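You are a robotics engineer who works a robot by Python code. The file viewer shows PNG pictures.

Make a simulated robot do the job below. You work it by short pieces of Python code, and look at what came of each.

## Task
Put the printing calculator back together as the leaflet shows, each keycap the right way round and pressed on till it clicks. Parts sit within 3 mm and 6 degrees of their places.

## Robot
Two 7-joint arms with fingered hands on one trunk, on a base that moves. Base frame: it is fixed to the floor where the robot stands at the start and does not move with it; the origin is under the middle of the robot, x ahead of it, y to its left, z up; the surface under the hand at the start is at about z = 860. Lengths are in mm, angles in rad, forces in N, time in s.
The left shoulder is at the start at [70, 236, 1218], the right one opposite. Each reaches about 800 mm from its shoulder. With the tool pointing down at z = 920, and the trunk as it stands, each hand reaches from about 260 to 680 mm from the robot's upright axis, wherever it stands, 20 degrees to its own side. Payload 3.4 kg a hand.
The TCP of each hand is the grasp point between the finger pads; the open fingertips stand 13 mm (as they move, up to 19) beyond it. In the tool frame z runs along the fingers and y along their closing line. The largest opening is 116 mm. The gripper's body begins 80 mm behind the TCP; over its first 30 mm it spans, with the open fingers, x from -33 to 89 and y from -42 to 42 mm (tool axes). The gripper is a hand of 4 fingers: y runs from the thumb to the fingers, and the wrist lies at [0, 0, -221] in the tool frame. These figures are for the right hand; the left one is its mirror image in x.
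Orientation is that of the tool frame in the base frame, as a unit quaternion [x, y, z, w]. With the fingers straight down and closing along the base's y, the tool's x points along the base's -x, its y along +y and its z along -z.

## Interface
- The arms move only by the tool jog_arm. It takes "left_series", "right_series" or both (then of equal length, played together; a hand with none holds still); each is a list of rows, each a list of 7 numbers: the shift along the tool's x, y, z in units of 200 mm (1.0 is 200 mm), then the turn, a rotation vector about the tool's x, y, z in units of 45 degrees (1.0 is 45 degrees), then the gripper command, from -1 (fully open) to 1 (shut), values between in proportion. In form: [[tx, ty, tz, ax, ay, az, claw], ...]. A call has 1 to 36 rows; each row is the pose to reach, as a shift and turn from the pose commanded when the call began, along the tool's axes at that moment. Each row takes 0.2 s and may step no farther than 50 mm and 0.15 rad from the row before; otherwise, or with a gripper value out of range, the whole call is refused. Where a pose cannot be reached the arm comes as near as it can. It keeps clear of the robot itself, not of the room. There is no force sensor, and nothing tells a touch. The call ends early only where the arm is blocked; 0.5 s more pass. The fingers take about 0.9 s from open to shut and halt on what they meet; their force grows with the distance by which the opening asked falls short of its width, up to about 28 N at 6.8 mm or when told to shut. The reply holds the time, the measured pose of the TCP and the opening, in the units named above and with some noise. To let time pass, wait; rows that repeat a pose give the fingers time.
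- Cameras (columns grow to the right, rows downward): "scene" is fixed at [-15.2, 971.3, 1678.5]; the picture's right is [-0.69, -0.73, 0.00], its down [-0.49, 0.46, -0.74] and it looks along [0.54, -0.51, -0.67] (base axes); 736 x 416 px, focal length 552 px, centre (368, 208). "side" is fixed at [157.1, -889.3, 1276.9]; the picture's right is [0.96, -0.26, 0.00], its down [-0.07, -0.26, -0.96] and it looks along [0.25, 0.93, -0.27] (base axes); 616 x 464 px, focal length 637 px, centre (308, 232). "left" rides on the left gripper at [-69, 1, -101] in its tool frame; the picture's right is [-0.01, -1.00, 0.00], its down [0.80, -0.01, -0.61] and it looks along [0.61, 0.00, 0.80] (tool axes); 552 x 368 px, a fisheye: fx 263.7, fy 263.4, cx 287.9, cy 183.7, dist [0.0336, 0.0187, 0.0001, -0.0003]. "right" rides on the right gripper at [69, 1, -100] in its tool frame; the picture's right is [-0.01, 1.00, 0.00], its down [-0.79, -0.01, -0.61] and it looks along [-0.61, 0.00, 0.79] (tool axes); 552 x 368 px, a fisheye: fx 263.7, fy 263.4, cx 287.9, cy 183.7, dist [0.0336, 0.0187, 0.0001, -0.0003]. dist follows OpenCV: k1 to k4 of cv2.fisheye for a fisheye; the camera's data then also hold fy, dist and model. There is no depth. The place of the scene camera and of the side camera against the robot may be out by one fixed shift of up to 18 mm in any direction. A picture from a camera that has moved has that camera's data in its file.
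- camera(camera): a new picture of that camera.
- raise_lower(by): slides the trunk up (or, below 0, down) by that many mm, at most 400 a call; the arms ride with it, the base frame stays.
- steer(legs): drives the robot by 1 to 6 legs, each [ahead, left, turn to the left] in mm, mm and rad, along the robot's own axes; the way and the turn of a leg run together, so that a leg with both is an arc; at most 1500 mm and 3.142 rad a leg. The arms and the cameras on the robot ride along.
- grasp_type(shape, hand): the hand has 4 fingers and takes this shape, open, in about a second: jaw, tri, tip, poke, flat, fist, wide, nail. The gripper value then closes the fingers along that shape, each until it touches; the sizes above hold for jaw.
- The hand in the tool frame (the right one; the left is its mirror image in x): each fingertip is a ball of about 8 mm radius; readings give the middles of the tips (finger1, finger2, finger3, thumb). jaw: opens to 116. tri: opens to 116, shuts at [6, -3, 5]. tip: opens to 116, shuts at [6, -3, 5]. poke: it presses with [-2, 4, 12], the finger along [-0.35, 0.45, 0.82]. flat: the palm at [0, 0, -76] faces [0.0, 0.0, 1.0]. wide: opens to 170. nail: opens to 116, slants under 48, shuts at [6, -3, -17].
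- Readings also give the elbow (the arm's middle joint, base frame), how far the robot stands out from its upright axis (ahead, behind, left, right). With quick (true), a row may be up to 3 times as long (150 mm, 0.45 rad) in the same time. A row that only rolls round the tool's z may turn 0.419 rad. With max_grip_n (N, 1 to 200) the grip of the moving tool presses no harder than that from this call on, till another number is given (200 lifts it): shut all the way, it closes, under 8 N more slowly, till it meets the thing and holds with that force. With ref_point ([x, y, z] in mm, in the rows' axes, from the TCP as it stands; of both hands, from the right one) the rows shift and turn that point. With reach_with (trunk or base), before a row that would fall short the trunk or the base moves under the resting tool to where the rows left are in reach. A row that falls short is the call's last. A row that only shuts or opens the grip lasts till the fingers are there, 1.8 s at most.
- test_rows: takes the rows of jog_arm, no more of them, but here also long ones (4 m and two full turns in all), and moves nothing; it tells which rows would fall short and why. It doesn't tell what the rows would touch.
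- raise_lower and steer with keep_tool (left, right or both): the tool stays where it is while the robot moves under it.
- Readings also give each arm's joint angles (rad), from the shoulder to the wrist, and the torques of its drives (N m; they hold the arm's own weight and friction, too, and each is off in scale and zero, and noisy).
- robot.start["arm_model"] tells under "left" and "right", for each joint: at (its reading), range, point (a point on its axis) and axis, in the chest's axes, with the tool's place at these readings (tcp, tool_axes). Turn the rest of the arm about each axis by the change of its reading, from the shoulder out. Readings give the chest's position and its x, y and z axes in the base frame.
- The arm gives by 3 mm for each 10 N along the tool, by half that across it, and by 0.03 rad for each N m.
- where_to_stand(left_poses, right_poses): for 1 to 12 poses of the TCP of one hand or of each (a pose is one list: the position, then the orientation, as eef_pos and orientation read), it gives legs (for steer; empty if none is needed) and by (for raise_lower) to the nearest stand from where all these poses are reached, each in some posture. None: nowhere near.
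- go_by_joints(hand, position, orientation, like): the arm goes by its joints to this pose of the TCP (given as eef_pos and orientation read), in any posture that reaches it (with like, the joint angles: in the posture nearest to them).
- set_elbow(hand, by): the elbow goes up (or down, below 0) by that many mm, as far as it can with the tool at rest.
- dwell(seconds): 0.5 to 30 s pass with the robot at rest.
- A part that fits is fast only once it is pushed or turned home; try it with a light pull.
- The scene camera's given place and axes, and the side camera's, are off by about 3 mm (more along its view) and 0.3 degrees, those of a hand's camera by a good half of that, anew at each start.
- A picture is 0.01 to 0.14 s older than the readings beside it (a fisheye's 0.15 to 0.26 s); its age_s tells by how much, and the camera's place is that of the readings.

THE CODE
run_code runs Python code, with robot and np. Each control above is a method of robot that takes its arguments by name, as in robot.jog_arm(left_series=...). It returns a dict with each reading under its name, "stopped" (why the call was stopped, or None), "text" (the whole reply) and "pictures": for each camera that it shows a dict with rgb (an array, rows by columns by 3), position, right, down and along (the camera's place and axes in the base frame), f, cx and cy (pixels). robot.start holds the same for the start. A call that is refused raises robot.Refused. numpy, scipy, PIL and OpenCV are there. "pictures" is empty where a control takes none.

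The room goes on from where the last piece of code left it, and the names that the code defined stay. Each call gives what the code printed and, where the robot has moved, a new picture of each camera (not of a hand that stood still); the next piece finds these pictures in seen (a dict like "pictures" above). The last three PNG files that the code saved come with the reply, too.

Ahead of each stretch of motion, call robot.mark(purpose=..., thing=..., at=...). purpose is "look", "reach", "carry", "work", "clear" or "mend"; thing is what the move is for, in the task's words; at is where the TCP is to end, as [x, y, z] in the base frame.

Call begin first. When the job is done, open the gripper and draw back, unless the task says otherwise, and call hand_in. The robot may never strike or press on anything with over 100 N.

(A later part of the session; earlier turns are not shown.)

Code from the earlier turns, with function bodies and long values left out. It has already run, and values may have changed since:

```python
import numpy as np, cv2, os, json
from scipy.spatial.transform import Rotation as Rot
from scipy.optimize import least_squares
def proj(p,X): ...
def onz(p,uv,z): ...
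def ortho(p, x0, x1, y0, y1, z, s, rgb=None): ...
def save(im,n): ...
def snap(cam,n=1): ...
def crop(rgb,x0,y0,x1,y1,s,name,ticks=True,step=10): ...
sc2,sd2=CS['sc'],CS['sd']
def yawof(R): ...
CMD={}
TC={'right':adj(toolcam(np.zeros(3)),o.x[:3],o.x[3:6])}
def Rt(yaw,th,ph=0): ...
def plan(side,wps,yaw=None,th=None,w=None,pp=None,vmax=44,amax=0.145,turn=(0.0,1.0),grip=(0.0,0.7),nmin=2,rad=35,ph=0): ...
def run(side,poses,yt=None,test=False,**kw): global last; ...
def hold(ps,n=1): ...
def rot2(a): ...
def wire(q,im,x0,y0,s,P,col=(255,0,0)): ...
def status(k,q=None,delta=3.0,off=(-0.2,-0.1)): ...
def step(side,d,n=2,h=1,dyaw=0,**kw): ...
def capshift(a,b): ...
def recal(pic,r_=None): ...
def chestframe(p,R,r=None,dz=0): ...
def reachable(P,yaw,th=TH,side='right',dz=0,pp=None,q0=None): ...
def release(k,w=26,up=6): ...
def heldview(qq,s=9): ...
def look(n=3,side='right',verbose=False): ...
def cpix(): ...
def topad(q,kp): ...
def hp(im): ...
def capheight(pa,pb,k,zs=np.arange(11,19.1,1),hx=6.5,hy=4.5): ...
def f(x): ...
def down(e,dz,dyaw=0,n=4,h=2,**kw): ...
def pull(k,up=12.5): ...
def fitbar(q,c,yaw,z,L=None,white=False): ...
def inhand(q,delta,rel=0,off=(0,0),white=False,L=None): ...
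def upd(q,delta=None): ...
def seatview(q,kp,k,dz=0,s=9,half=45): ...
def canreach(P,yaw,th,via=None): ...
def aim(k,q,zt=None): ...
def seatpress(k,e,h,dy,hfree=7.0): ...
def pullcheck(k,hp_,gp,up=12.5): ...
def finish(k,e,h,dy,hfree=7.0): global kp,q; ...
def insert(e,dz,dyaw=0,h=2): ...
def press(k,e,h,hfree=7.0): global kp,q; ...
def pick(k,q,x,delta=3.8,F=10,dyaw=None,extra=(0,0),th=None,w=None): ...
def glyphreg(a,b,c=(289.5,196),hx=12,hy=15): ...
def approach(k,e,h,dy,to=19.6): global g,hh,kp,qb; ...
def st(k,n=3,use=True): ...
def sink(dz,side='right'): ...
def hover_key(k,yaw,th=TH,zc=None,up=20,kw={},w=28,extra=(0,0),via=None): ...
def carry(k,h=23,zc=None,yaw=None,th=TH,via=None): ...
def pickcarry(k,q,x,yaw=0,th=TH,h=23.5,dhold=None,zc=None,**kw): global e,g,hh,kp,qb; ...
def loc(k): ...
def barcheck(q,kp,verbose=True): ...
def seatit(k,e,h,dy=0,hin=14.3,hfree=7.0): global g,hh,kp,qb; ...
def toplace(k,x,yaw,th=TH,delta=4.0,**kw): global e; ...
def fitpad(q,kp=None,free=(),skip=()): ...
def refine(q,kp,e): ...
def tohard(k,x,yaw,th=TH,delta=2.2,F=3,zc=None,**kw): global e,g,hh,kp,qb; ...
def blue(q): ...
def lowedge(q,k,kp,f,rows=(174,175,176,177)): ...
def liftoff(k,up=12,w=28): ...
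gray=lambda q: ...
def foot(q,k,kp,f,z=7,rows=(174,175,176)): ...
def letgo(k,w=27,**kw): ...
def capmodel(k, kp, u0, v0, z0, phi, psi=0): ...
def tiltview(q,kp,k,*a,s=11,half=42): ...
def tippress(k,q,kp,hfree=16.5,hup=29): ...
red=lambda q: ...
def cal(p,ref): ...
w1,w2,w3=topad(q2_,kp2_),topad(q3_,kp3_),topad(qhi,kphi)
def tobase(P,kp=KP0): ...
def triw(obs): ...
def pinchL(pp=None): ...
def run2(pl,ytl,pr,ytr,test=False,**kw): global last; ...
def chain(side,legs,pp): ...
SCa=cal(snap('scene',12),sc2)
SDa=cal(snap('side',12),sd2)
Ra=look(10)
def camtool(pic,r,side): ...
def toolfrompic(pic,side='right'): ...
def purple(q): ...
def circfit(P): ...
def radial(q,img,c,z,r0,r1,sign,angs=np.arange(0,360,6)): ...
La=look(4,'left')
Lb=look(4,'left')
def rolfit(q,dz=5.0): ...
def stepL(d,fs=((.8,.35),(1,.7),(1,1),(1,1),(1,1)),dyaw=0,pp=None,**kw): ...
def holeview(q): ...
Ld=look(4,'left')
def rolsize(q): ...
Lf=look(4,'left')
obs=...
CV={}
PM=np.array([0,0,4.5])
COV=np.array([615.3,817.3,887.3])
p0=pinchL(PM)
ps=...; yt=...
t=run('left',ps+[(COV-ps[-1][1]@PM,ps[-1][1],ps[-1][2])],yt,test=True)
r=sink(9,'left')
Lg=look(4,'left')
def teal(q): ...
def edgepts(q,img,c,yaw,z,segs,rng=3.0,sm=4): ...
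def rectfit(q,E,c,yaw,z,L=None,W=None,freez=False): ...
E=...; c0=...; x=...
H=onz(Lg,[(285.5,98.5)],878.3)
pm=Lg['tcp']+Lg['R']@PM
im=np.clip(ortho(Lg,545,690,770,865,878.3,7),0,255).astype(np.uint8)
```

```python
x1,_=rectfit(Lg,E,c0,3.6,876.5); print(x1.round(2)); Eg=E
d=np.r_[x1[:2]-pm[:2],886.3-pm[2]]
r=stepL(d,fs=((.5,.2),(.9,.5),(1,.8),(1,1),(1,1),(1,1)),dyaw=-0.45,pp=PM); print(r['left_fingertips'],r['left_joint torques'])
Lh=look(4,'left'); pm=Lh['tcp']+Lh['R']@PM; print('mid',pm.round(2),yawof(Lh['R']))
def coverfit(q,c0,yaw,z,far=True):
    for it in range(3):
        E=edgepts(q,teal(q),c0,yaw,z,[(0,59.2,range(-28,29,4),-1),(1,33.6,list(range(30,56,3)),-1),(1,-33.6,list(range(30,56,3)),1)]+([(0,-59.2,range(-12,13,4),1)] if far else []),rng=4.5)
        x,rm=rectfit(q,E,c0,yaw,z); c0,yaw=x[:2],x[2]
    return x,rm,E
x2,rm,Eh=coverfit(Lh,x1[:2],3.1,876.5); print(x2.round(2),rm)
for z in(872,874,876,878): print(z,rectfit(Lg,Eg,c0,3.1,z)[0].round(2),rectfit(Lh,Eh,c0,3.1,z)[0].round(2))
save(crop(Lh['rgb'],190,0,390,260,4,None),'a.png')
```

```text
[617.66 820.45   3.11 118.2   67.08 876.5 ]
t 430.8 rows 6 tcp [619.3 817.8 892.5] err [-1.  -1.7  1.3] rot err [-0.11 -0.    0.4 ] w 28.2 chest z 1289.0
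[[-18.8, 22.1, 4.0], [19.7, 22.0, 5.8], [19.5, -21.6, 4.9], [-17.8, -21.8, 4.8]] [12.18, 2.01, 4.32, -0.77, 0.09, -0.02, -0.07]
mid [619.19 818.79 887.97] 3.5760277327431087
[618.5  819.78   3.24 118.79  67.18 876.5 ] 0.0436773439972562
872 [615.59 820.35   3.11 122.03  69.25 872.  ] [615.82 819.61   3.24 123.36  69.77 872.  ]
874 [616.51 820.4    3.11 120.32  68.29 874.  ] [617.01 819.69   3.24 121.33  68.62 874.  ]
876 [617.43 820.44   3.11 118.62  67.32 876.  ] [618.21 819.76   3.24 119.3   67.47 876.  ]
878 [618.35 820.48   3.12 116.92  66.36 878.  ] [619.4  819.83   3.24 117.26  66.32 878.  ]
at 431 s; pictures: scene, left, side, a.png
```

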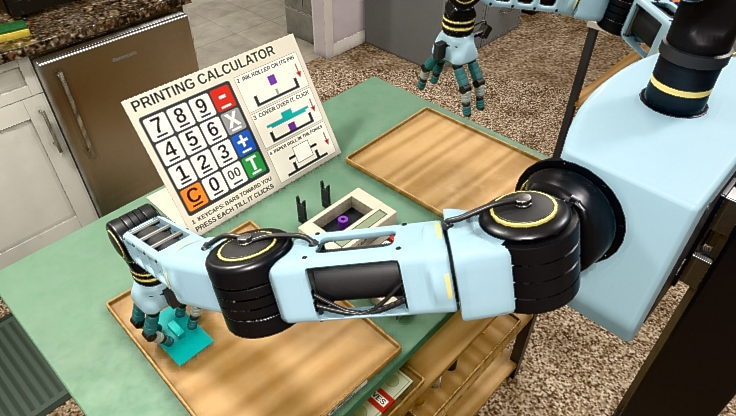

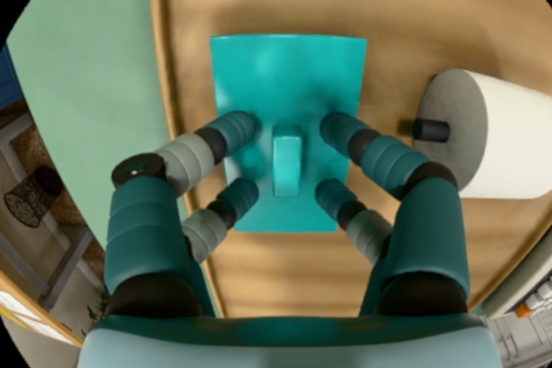

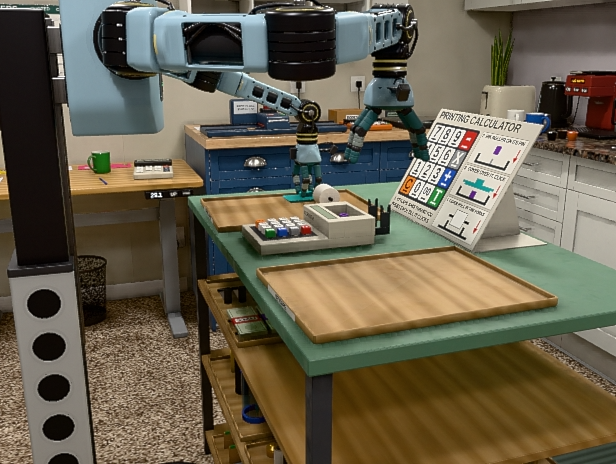

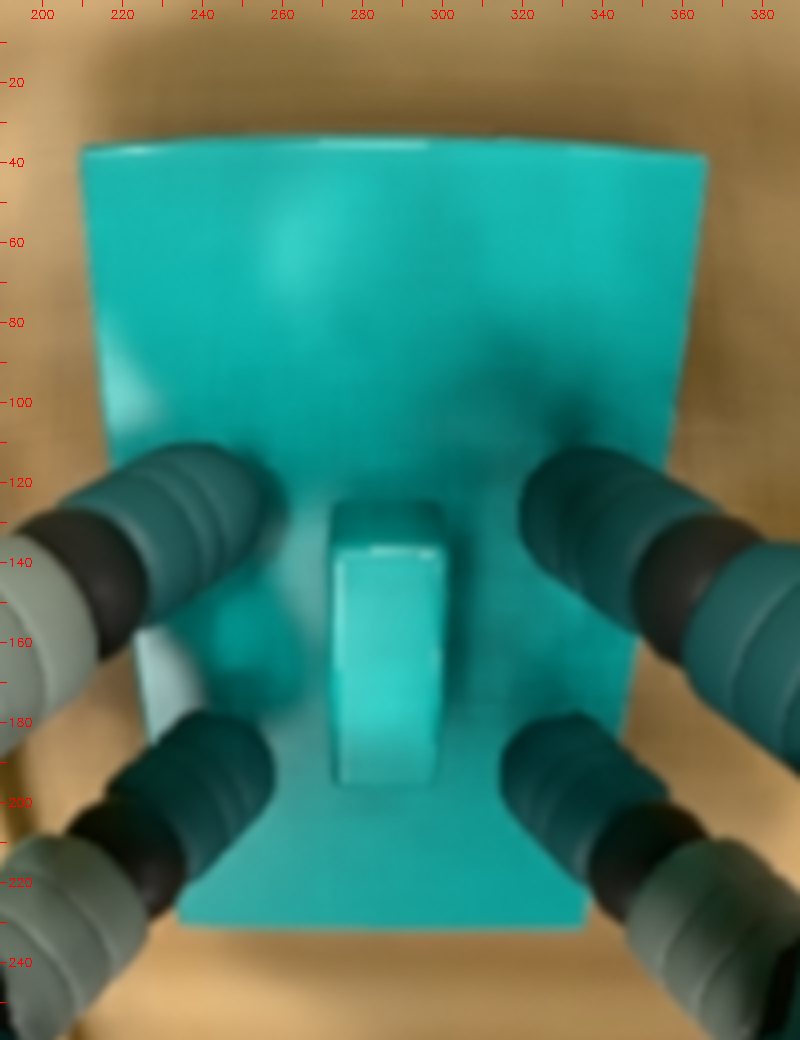

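```python
for z in(874,876,878):
    xx=rectfit(Lh,Eh,c0,3.1,z)[0]; b=onz(Lh,[(286,124.8)],z); nb=((b[0,:2]-xx[:2])@rot2(xx[2]))[0]
    zs=np.arange(880,900,.1); nt=[((onz(Lh,[(286.5,137)],zz)[0,:2]-xx[:2])@rot2(xx[2]))[0] for zz in zs]; zt=zs[np.argmin(np.abs(np.array(nt)-nb))]
    ft=((onz(Lh,[(286,196)],zt)[0,:2]-xx[:2])@rot2(xx[2]))[0]; print('plate',z,'handle near',round(nb,2),'far',round(ft,2),'top',round(zt,1),'mid offset',((pm[:2]-xx[:2])@rot2(xx[2])).round(2))
r=stepL([-0.9,0.7,-3.4],fs=((1,.5),(1,1),(1,1)),dyaw=-0.2,pp=PM); print(r['left_joint torques'])
Lh2=look(4,'left'); pm=Lh2['tcp']+Lh2['R']@PM; x2,rm,E=coverfit(Lh2,x2[:2],3.2,876)
xz,_=rectfit(Lh2,E,x2[:2],3.2,876,L=119,W=67.4,freez=True); o=(pm[:2]-xz[:2])@rot2(xz[2]); print(xz.round(2),'mid offset',o.round(2),'over plate',round(pm[2]-xz[5],2))
if abs(o[0])<0.9 and abs(o[1])<1.6:
    c=CMD['left']; r=run('left',[(c['p'],c['R'],1.0)],max_grip_n=10); print(r['left_fingertips'])
    Li=look(4,'left'); save(crop(Li['rgb'],190,0,390,260,4,None),'a.png')
```

```text
plate 874 handle near 16.7 far -17.95 top 887.2 mid offset [ 2.12 -1.02]
plate 876 handle near 16.42 far -17.63 top 889.0 mid offset [ 0.93 -1.03]
plate 878 handle near 16.14 far -17.31 top 890.8 mid offset [-0.27 -1.03]
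t 431.6 rows 3 tcp [618.7 818.4 888.9] err [-0.7 -1.8  1.1] rot err [-0.    0.11  0.14] w 28.2 chest z 1289.0
[11.71, 2.05, 4.36, -0.74, 0.04, -0.07, -0.1]
[617.7  819.39   3.27 119.    67.5  874.08] mid offset [ 0.13 -0.15] over plate 9.91
t 432.4 rows 1 tcp [618.8 818.2 889.3] err [-0.6 -2.   1.5] rot err [-0.11 -0.    0.03] w 9.2 chest z 1289.0
[[-18.9, 14.0, 3.9], [18.9, 13.8, 5.2], [19.1, -14.3, 4.6], [-17.8, -12.6, 5.2]]
at 432 s; pictures: scene, left, side, a.png
```

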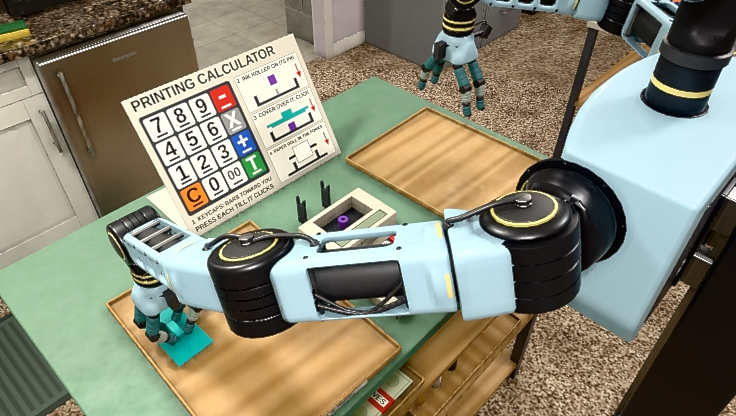

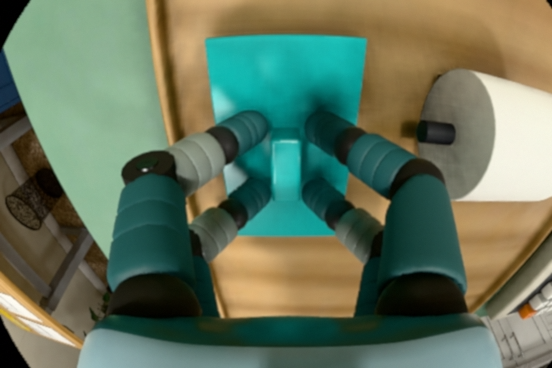

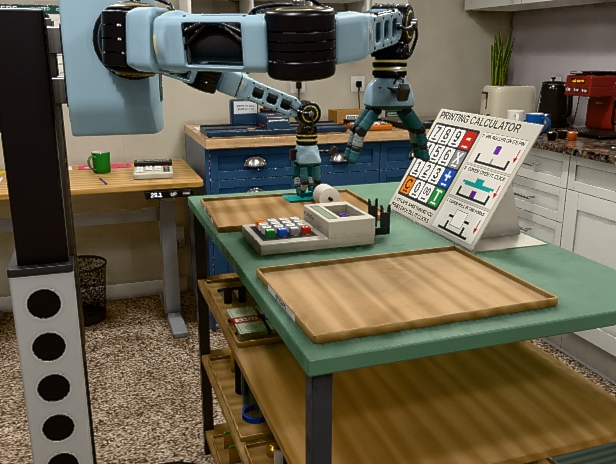

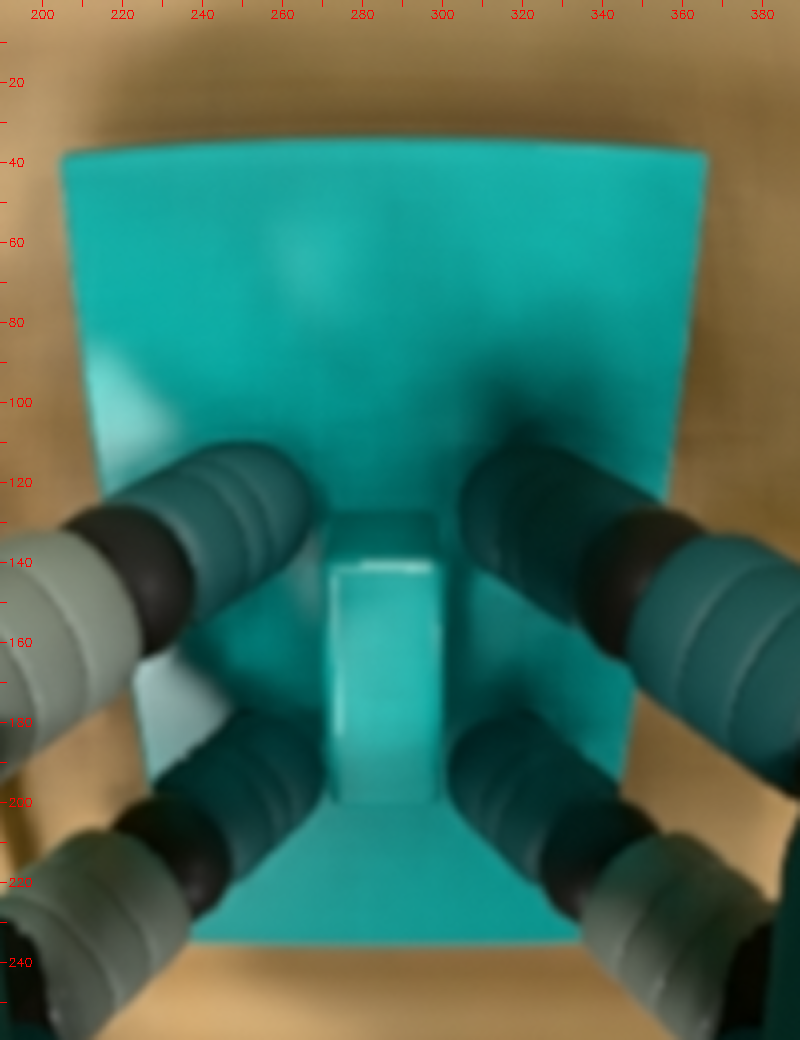

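```python
Li=look(4,'left'); r_=robot.camera(camera='left'); print(r_['text'][:700])
save(crop(np.clip(Li['rgb']*1.4,0,255),235,100,340,220,9,None),'a.png')
```

```text
taken
at 432 s; pictures: a.png
```

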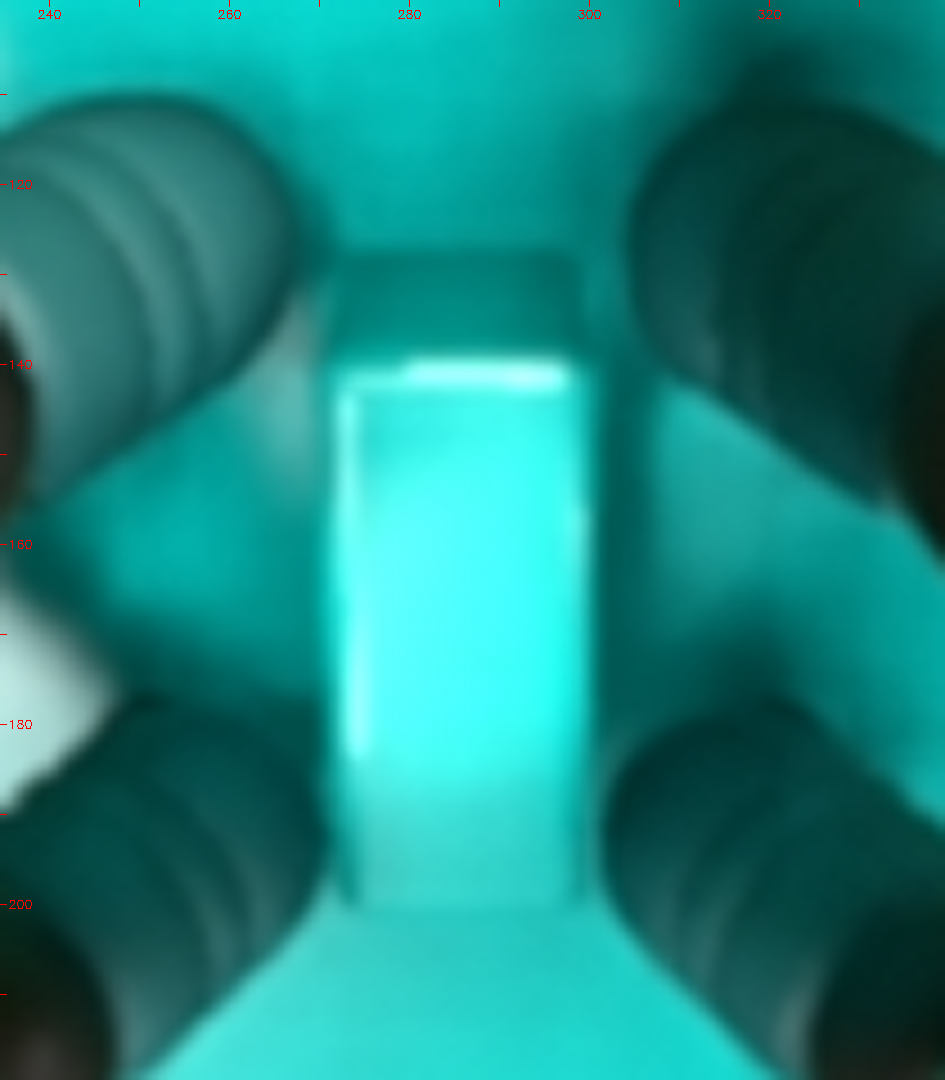

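```python
WELL=tobase([144.6,0.3,34.4]); print(WELL)
robot.mark(purpose='carry',thing='cover',at=[round(float(v),1) for v in WELL+[0,0,17]])
r=stepL([0,0,15],fs=((1,0),(1,0.1),(1,.45),(1,.85),(1,1),(1,1)),pp=PM); print(r['left_fingertips'],r['left_joint torques'])
Li=look(4,'left')
def covertool(q,x0=None,L=119,W=67.4,far=range(-12,13,4),side=range(30,56,3)):
    """pose of the plate's top in the tool frame: (x,y,z, rx,ry,rz); plate axes: X along tool -x"""
    T=dict(TC['left']); T['rgb']=q['rgb']; F=np.diag([-1.,1,-1]); x=np.array([0,0,14.4,0,0,0.]) if x0 is None else np.array(x0,float)
    def cam(x):
        Rp=Rot.from_rotvec(np.radians(x[3:])).as_matrix()@F; p=dict(T); p['position']=Rp.T@(T['position']-x[:3])
        for k in('right','down','along'): p[k]=Rp.T@T[k]
        return p
    for it in range(3):
        p=cam(x); E=edgepts(p,teal(q),np.zeros(2),0,0,[(0,L/2,range(-28,29,4),-1),(1,W/2,side,-1),(1,-W/2,side,1),(0,-L/2,far,1)],rng=4 if it==0 else 2.5)
        def f(x):
            X=onz(cam(x),E[:,5:7],0); return np.r_[np.where(E[:,0]==0,X[:,0]-np.sign(E[:,1])*L/2,X[:,1]-np.sign(E[:,1])*W/2),0.03*x[3:5]]
        o=least_squares(f,x,loss='cauchy',f_scale=0.2); x=o.x
    return x,np.median(np.abs(f(x)))
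print('on tray',*[np.round(v,2) for v in covertool(Lh2)]); xt,rm=covertool(Li); print('lifted',xt.round(2),rm)
save(crop(Li['rgb'],190,0,390,260,4,None),'a.png')
```

```text
[602.88259168 447.08038292 925.        ]
t 433.8 rows 6 tcp [616.7 819.3 902.7] err [-2.7 -0.9 -0.1] rot err [-0.    0.11  0.14] w 8.9 chest z 1289.0
[[-19.1, 12.5, 4.0], [19.0, 12.6, 5.7], [18.9, -11.7, 5.2], [-19.2, -9.5, 3.7]] [13.2, 2.73, 4.82, -0.52, 0.11, 0.16, -0.07]
on tray [ 0.11  0.17 14.36 -0.49 -0.11 -0.14] 0.03
lifted [ 0.97  1.43 12.4  -0.2  -1.09 -1.06] 0.03154755341435944
at 434 s; pictures: scene, left, side, a.png
```

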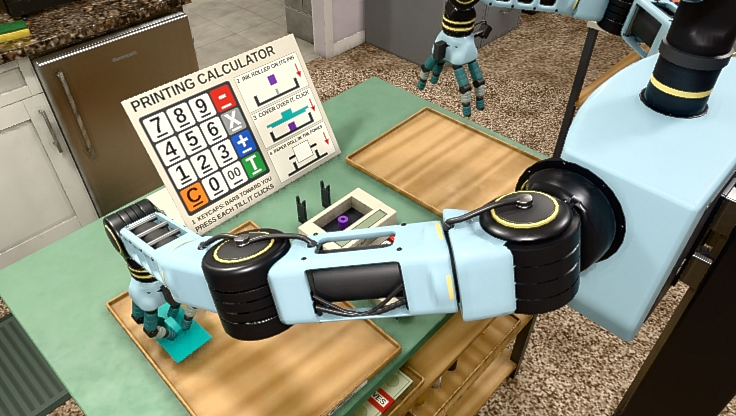

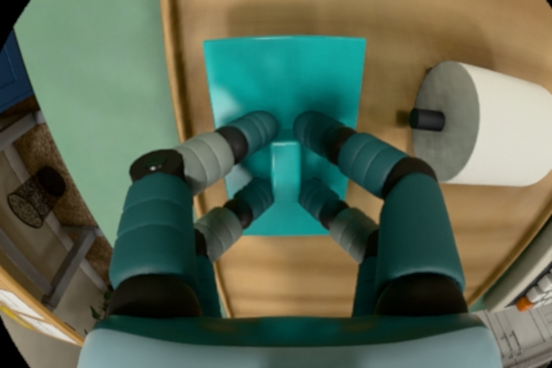

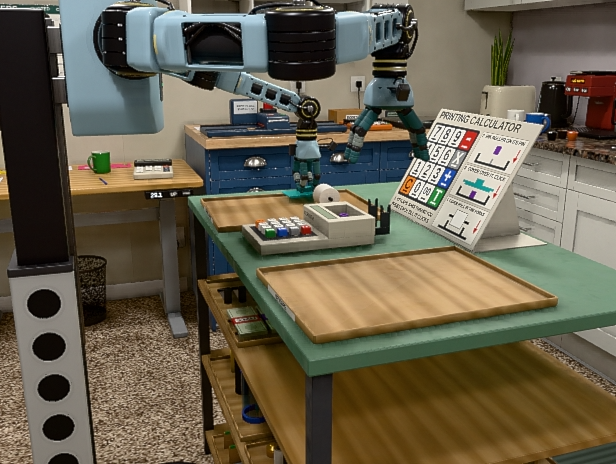

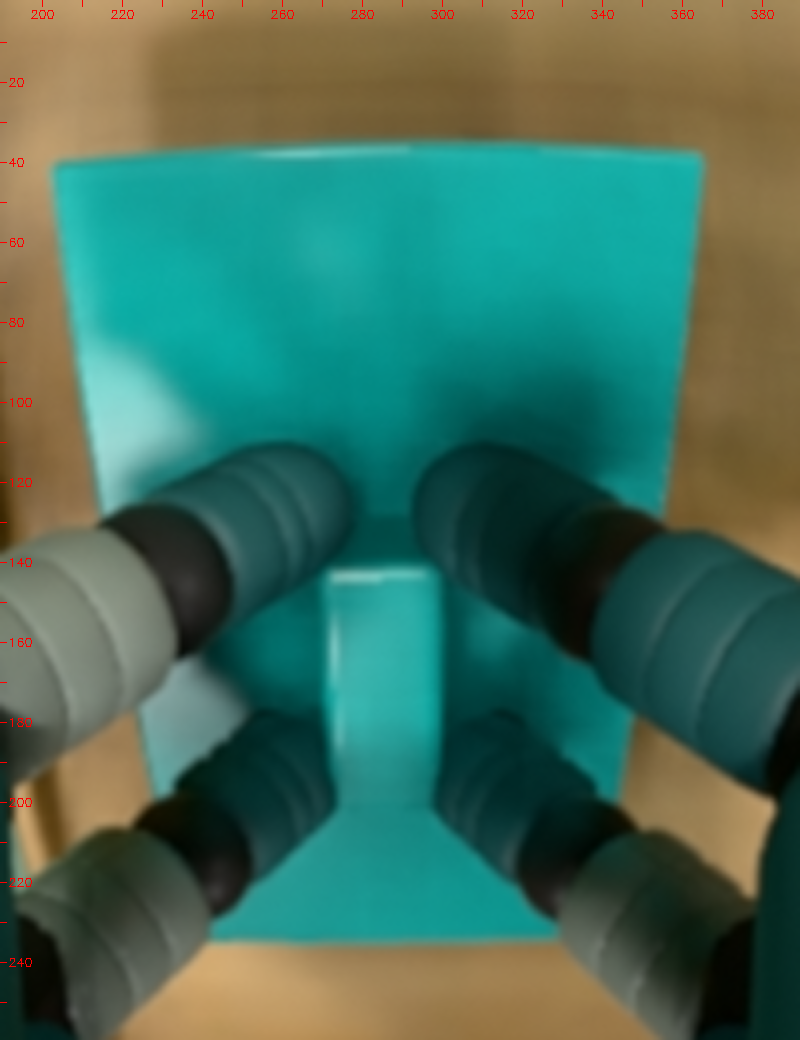

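```python
p0=pinchL(PM); ps,yt=plan('left',[[p0[0]-4,p0[1]+2,962]],pp=PM,vmax=25)
r=run('left',hold(ps,1),yt,max_grip_n=5); print(r['left_fingertips'],r['left_joint torques'])
Lj=look(4,'left'); xt2,rm=covertool(Lj,xt); print('was',xt.round(2),'now',xt2.round(2),rm)
save(np.hstack([crop(q_['rgb'],190,0,390,260,3,None) for q_ in(Li,Lj)]),'a.png')
sd_=cal(snap('side',6),sd2); save(crop(sd_['rgb'],270,140,350,205,12,None),'b.png')
```

```text
t 435.2 rows 5 tcp [614.6 823.2 965.4] err [-0.8  1.  -1.1] rot err [0.   0.   0.14] w 9.6 chest z 1289.0
[[-19.4, 13.2, 3.7], [18.6, 14.0, 5.0], [18.7, -12.6, 4.0], [-17.7, -11.1, 3.8]] [12.49, 1.08, 5.26, -0.52, 0.09, 0.12, -0.07]
was [ 0.97  1.43 12.4  -0.2  -1.09 -1.06] now [ 1.21  1.51 12.43 -0.44 -0.62 -0.7 ] 0.049133265728162456
at 435 s; pictures: scene, left, side, a.png, b.png
```

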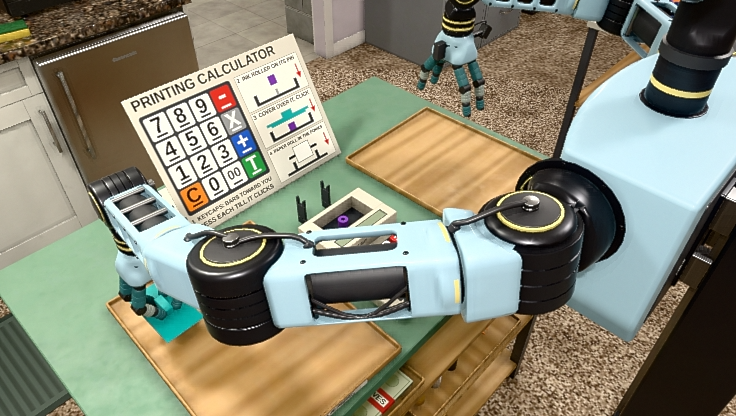

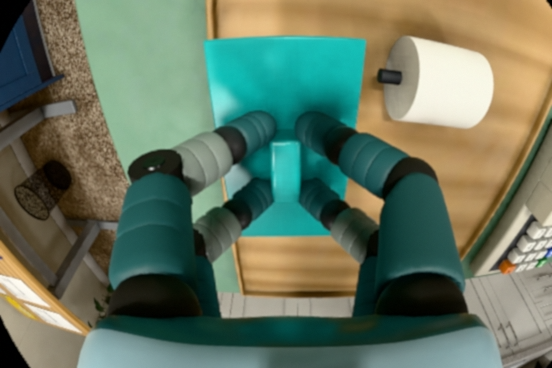

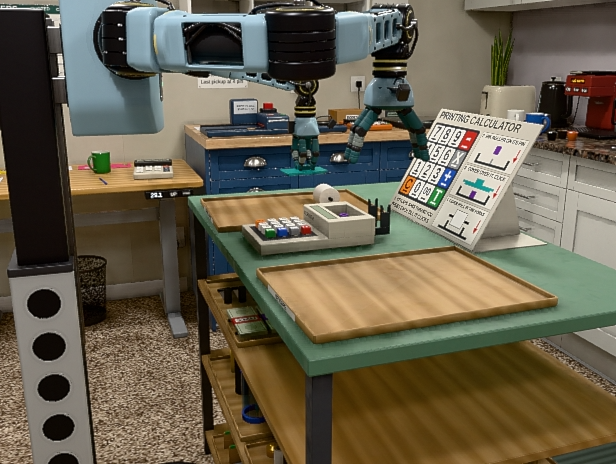

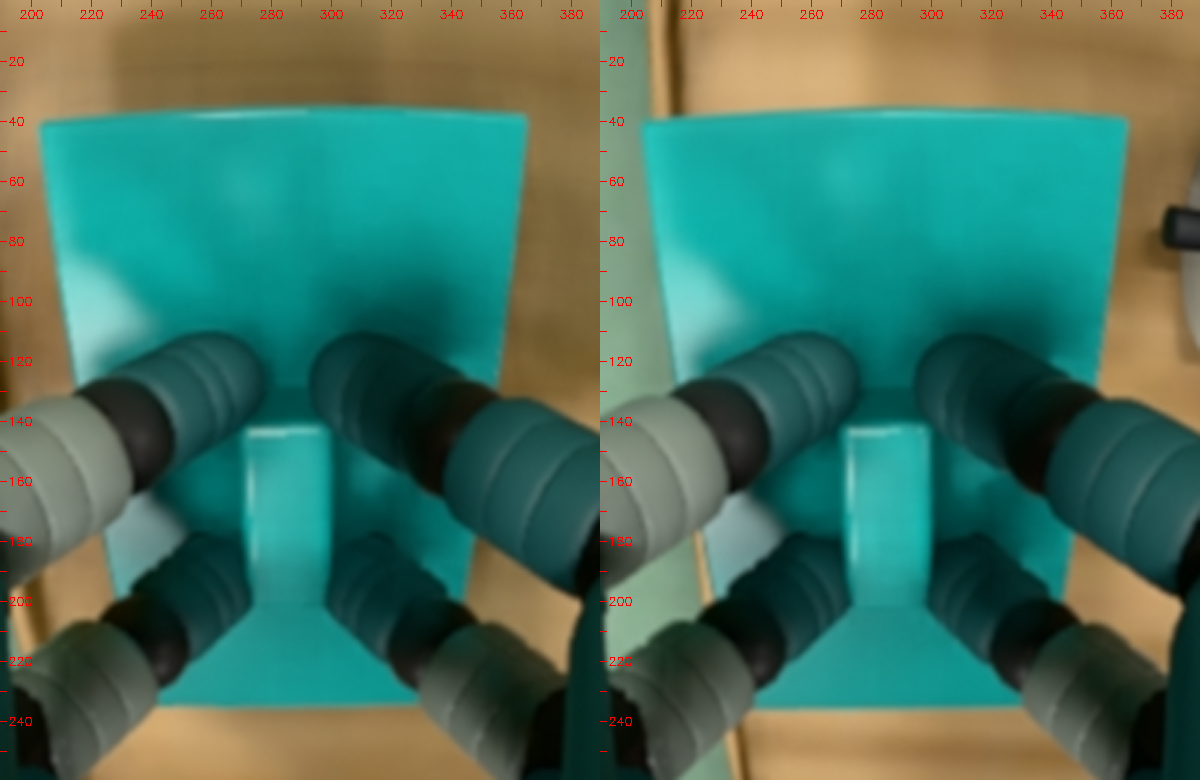

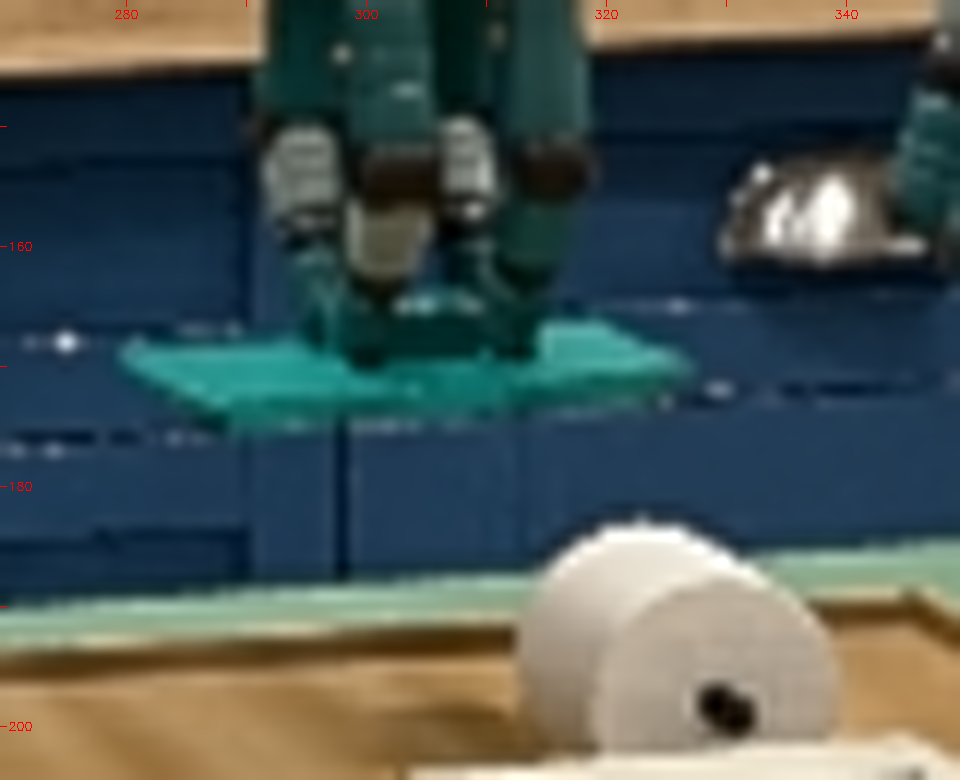

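```python
def wellcam(q,c=None,yaw=3.68,z=925.0): return topad(q,dict(c=WELL[:2] if c is None else c,yaw=yaw,z=z))
ims=[]
for q_ in (Lf,Ld,Ra):
    im=np.clip(ortho(wellcam(q_),-75,50,-95,95,0,5),0,255).astype(np.uint8).copy()
    cv2.rectangle(im,(int((95-55)*5),int((50-30)*5)),(int((95+55)*5),int((50+30)*5)),(255,0,0),1); ims.append(im)
save(np.vstack(ims[:2]),'a.png'); save(ims[2],'b.png')
```

```text
at 435 s; pictures: a.png, b.png
```

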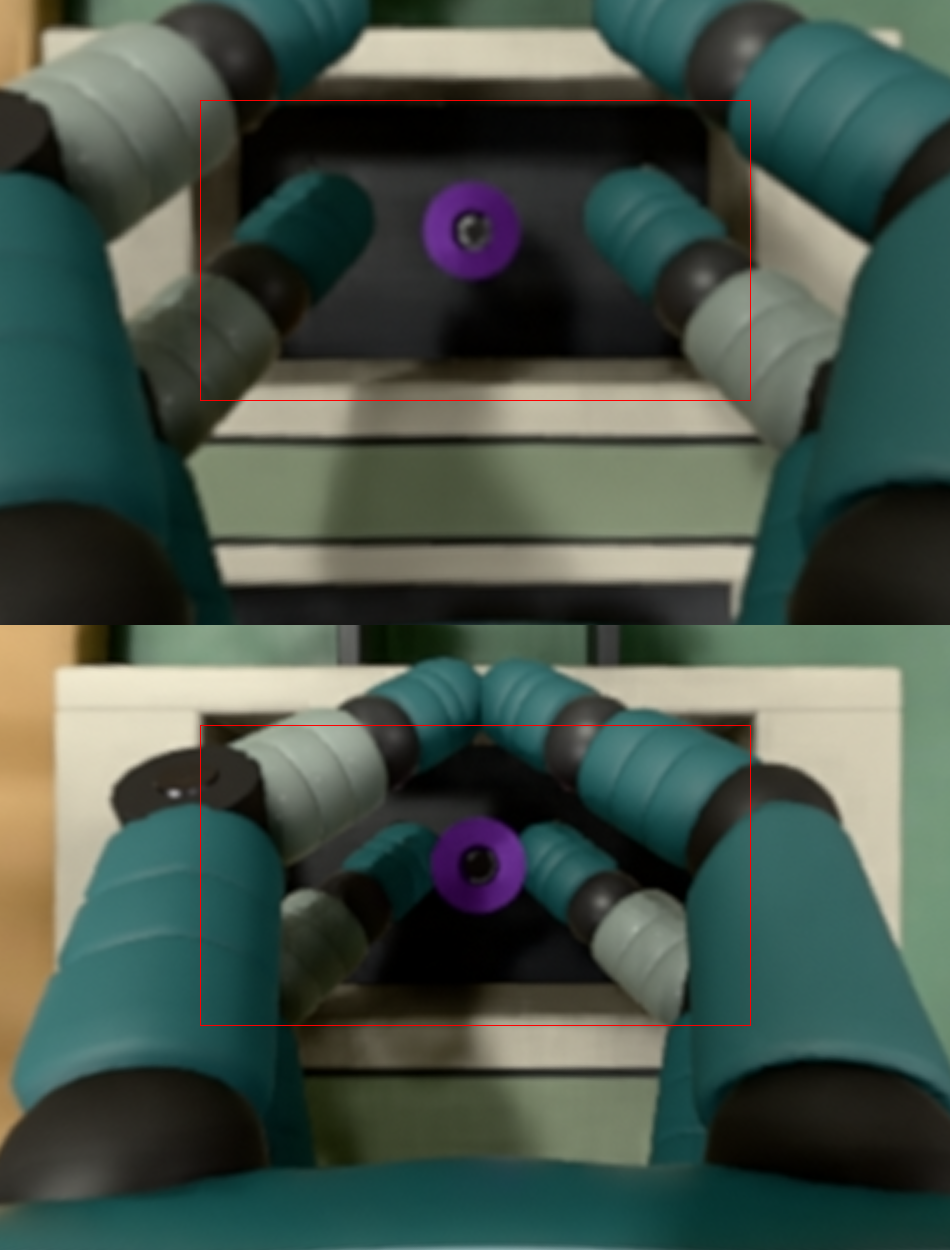

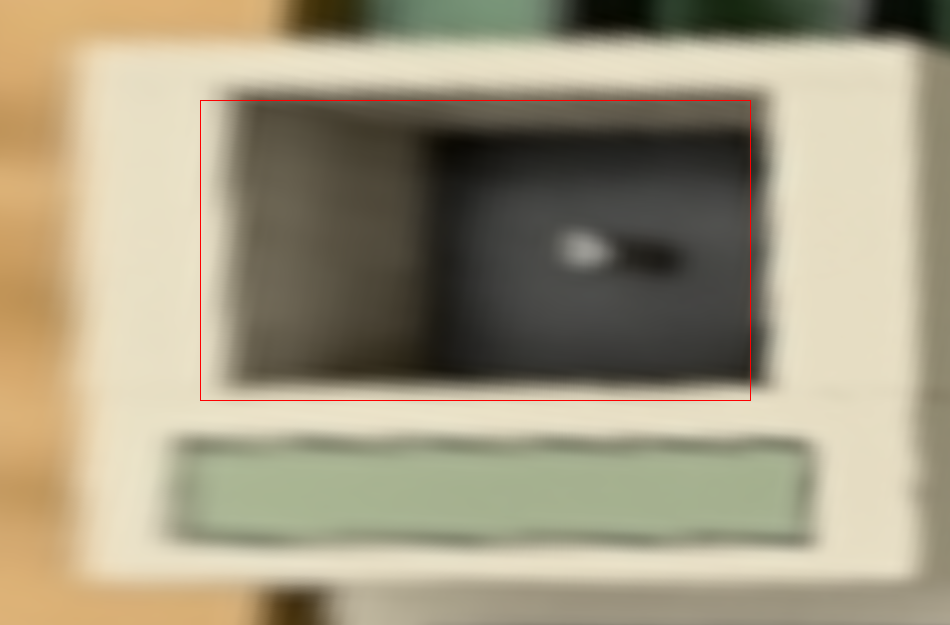

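```python
def dark(q):
    g_=gray(q).astype(np.float32); return g_
def meas(q,c,segs,rng=3,z=925,yaw=3.68,img=None):
    out={}
    for nm,sg in segs.items():
        E=edgepts(q,gray(q) if img is None else img,c,yaw,z,[sg],rng=rng); out[nm]=(round(float(np.median(E[:,3])),2),round(float(np.std(E[:,3])),2),round(float(np.degrees(np.polyfit(E[:,2],E[:,3],1)[0])),2))
    return out
cW=WELL[:2]+rot2(3.68)@[3.8,0.3]
mf=meas(Lf,cW,dict(rear=(0,40.3,range(-20,21,4),-1),wr=(0,30.5,range(-20,21,4),1),wf=(0,-30.5,range(20,41,4),-1),d1=(0,-40.8,range(-44,45,8),1),d2=(0,-62.8,range(-44,45,8),-1),front=(0,-70.3,range(-44,45,8),1),wL=(1,56.2,range(-2,9,2),1),wR=(1,-56.2,range(-3,7,2),-1)),rng=2.2); print(mf)
cW2=WELL[:2]+rot2(3.68)@[2,-0.5]
md=meas(Ld,cW2,dict(rear=(0,39.4,list(range(-78,-36,6))+list(range(36,76,6)),-1),wr=(0,30.3,[-53,-51,-49,-47,-45,45,47,49,51,53],1),wf=(0,-30.3,range(-30,31,6),-1),d1=(0,-40.5,range(-30,31,6),1),wL=(1,55.4,[24,25,26,27,28],1),wR=(1,-55.4,[24,25,26,27,28],-1)),rng=2.2); print(md)
print(meas(Ld,cW2,dict(L=(1,84.5,range(4,36,4),-1),R=(1,-84.5,range(4,36,4),1)),img=Ld['rgb'][...,2]))
```

```text
{'rear': (40.49, 0.06, 0.17), 'wr': (30.66, 0.15, 0.43), 'wf': (-30.75, 0.15, 0.3), 'd1': (-40.92, 0.08, -0.07), 'd2': (-62.82, 0.07, -0.08), 'front': (-70.3, 0.14, -0.2), 'wL': (56.5, 0.11, 1.74), 'wR': (-56.27, 0.06, 1.2)}
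{'rear': (39.65, 0.13, 0.06), 'wr': (30.4, 0.05, 0.03), 'wf': (-30.36, 0.36, -0.99), 'd1': (-40.54, 0.05, 0.02), 'wL': (55.37, 0.09, -3.1), 'wR': (-55.45, 0.04, 1.4)}
{'L': (84.46, 0.08, 0.3), 'R': (-84.52, 0.07, -0.37)}
at 435 s; pictures: none, as the robot has not moved
```

```python
TC['left']['position']=np.array([-67.9,0.8,-99.1])
CL,CW_=116.6,66.1
xt2,rm=covertool(Lj,xt2,L=CL,W=CW_); print(xt2.round(2),rm)
PC=xt2[:3].copy(); yw=93.68+xt2[5]
cW=WELL[:2]+rot2(3.68)@[2.5,0]+[0.7,0.6]
p0=pinchL(PC); print(p0)
ps,yt=plan('left',[[p0[0]-3,p0[1]-60,966],[cW[0],cW[1]+5,964],[cW[0],cW[1],948.5]],yaw=yw,th=0,pp=PC,turn=(0.02,0.88),vmax=34,amax=0.12,rad=25)
t=run('left',ps,yt,test=True); print(len(ps),t[:200]); assert 'every row is in reach' in t
r=run('left',ps,yt); r=sink(9,'left'); print(r['left_fingertips'],r['left_joint angles'],r['left_joint torques'])
Lk=look(4,'left'); xt3,rm=covertool(Lk,xt2,L=CL,W=CW_); print(xt3.round(2),rm)
Rc=look(6)
save(crop(Lk['rgb'],130,0,470,280,3,None),'a.png'); save(crop(np.clip(Rc['rgb']*1.1,0,255),250,205,345,295,10,None),'b.png')
```

```text
[ 1.2   1.49 12.01 -0.45 -0.57 -0.7 ] 0.04451056629051919
[614.17362328 823.66634019 954.48553143]
17 every row is in reach
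t 439.6 rows 17 tcp [605.9 447.7 959.4] err [-1.6 -1.4 -1.1] rot err [ 0.08 -0.08  0.1 ] w 9.3 chest z 1289.8
t 440.9 rows 5 tcp [606.  447.6 950.9] err [-1.5 -1.5 -0.6] rot err [ 0.08 -0.08  0.18] w 9.1 chest z 1289.8
[[-19.7, 12.1, 3.7], [19.3, 12.2, 4.3], [19.0, -12.9, 5.3], [-19.7, -10.6, 3.9]] [1.417, 0.288, -1.714, 1.246, -1.658, 1.344, 0.983] [13.22, -0.2, 5.73, 0.29, -0.01, 0.06, -0.05]
[ 1.54  1.42 12.38  0.68 -1.06 -1.06] 0.028393282122578967
at 441 s; pictures: scene, left, side, a.png, b.png
```

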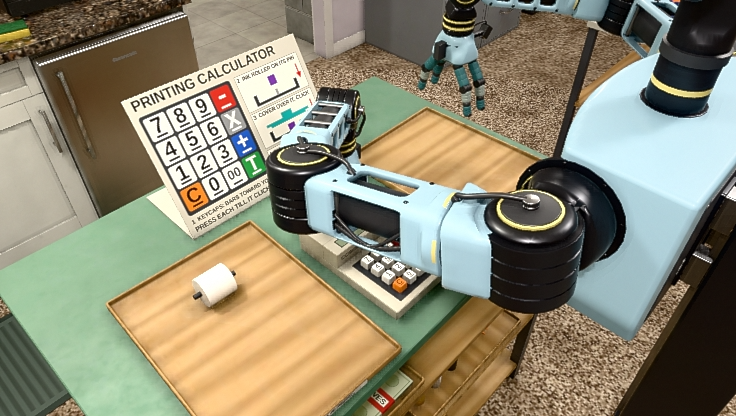

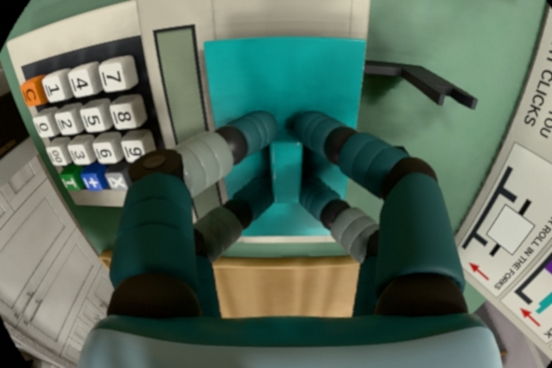

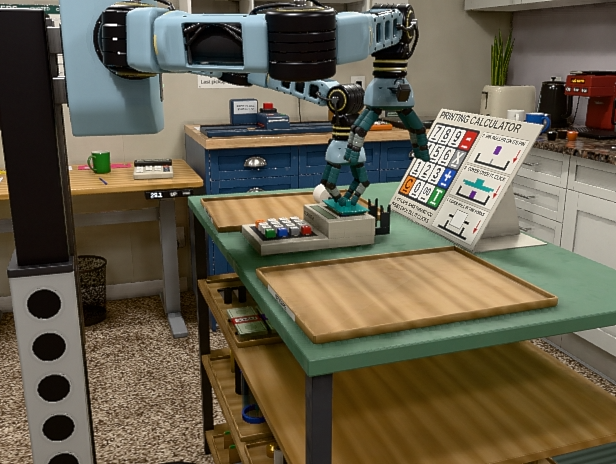

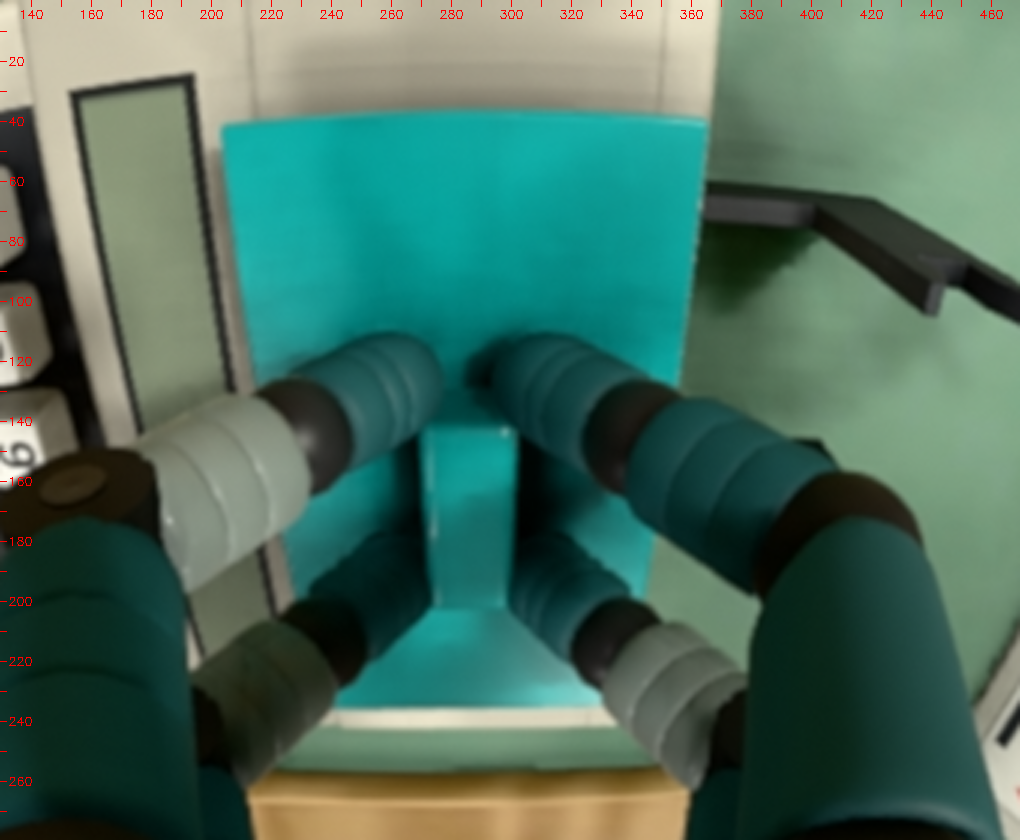

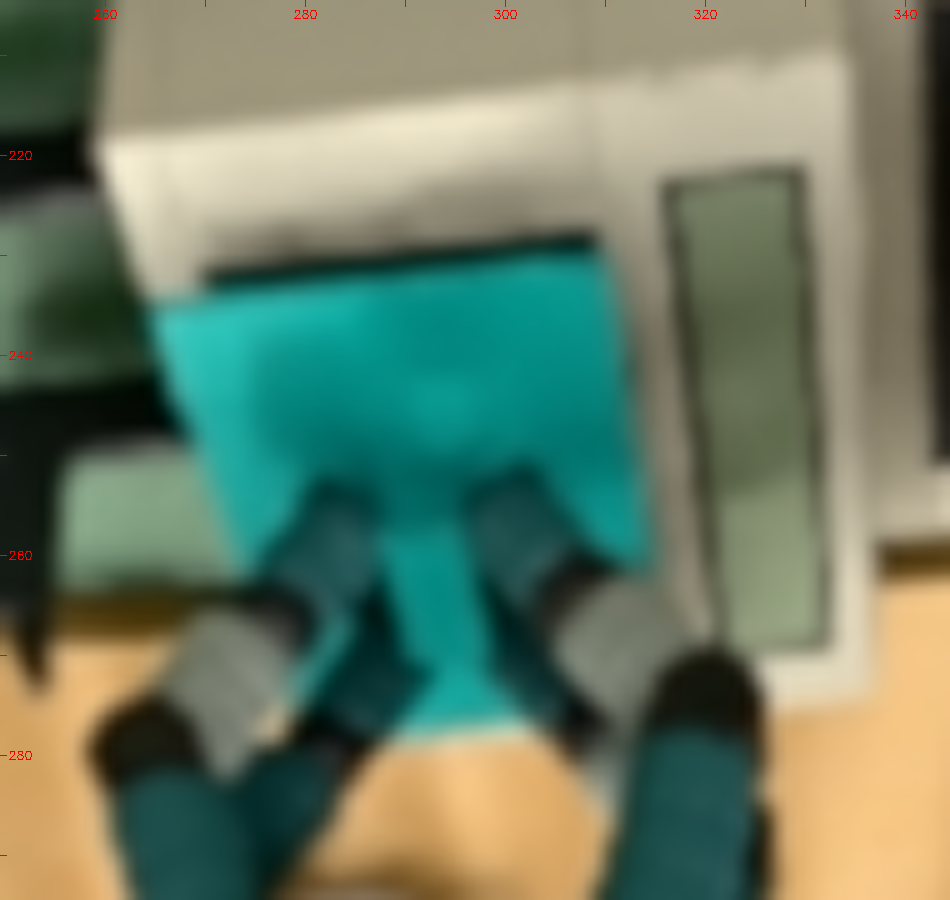

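```python
for nm,w_ in(('q2',w1),('q3',w2),('hi',w3)):
    print(nm,meas(w_,np.array([145.,0.]),dict(wL=(1,55,range(-26,-8,3),1),dL=(1,64.6,range(-57,-43,2),1),L=(1,84,range(-60,-30,4),-1),wR=(1,-55,range(-26,-8,3),-1)),rng=2.5,z=34.4,yaw=0))
im=np.clip(ortho(wellcam(Lk,cW),-80,50,-95,95,0,6),0,255).astype(np.uint8).copy(); save(im,'a.png')
def housefit(q,c,yaw=3.68,z=925.,dL=64.6):
    segs=[(0,39.6,range(44,74,3),-1),(0,-40.3,range(15,60,4),1),(0,-61.7,range(15,60,4),-1),(0,-69,range(15,60,5),1),(0,-40.3,range(-58,-40,4),1),(0,-61.7,range(-58,-46,4),-1),(1,dL,np.arange(-58,-43,1.5),1),(1,-84.1,range(-25,26,4),1)]
    x=np.r_[c,yaw,z]
    for it in range(3):
        E=edgepts(q,q['rgb'][...,0],x[:2],x[2],x[3],segs,rng=3.5 if it==0 else 1.6)
        def f(x):
            X=(onz(q,E[:,5:7],x[3])[:,:2]-x[:2])@rot2(x[2]); return np.where(E[:,0]==0,X[:,0],X[:,1])-E[:,1]
        x=least_squares(f,x,loss='cauchy',f_scale=0.25).x
    rs=f(x); return x,{(int(a),o):round(float(np.median(rs[(E[:,0]==a)&(E[:,1]==o)])),2) for a,o,_,_ in segs}
def covstate(q,xt):
    xt,rm=covertool(q,xt,L=CL,W=CW_); C=q['tcp']+q['R']@xt[:3]; Rp=q['R']@Rot.from_rotvec(np.radians(xt[3:])).as_matrix()@np.diag([-1.,1,-1])
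    hx,rs=housefit(q,cW); e=hx[:2]-C[:2]; dy=hx[2]+90-np.degrees(np.arctan2(Rp[1,0],Rp[0,0]))
    print('in tool',xt.round(2),'\nhousing',hx.round(2),rs,'\ncover',C.round(2),'normal tilt deg',np.degrees(Rp[:2,2]).round(2),'| need',e.round(2),'yaw %.2f'%dy,'plate over rim %.2f'%(C[2]-hx[3]))
    return xt,e,dy,C[2]-hx[3]
xt3,e,dy,hc=covstate(Lk,xt3)
```

```text
q2 {'wL': (54.88, 0.45, 3.72), 'dL': (64.55, 0.03, -0.39), 'L': (83.71, 0.06, -0.3), 'wR': (-53.65, 0.09, 0.6)}
q3 {'wL': (54.86, 0.45, -0.69), 'dL': (64.58, 0.03, 0.05), 'L': (83.73, 0.06, -0.27), 'wR': (-53.49, 1.53, 14.15)}
hi {'wL': (54.79, 0.15, 0.9), 'dL': (64.97, 0.04, -0.24), 'L': (84.42, 0.1, -0.01), 'wR': (-57.5, 2.26, -15.62)}
in tool [ 1.54  1.42 12.38  0.66 -1.06 -1.06] 
housing [603.57 445.91   3.65 922.68] {(0, 39.6): 0.52, (0, -40.3): 0.09, (0, -61.7): -0.18, (0, -69): -0.02, (1, 64.6): -0.08, (1, -84.1): 0.23} 
cover [605.54 445.56 938.94] normal tilt deg [-0.65 -1.17] | need [-1.97  0.35] yaw -0.51 plate over rim 16.26
at 441 s; pictures: a.png
```

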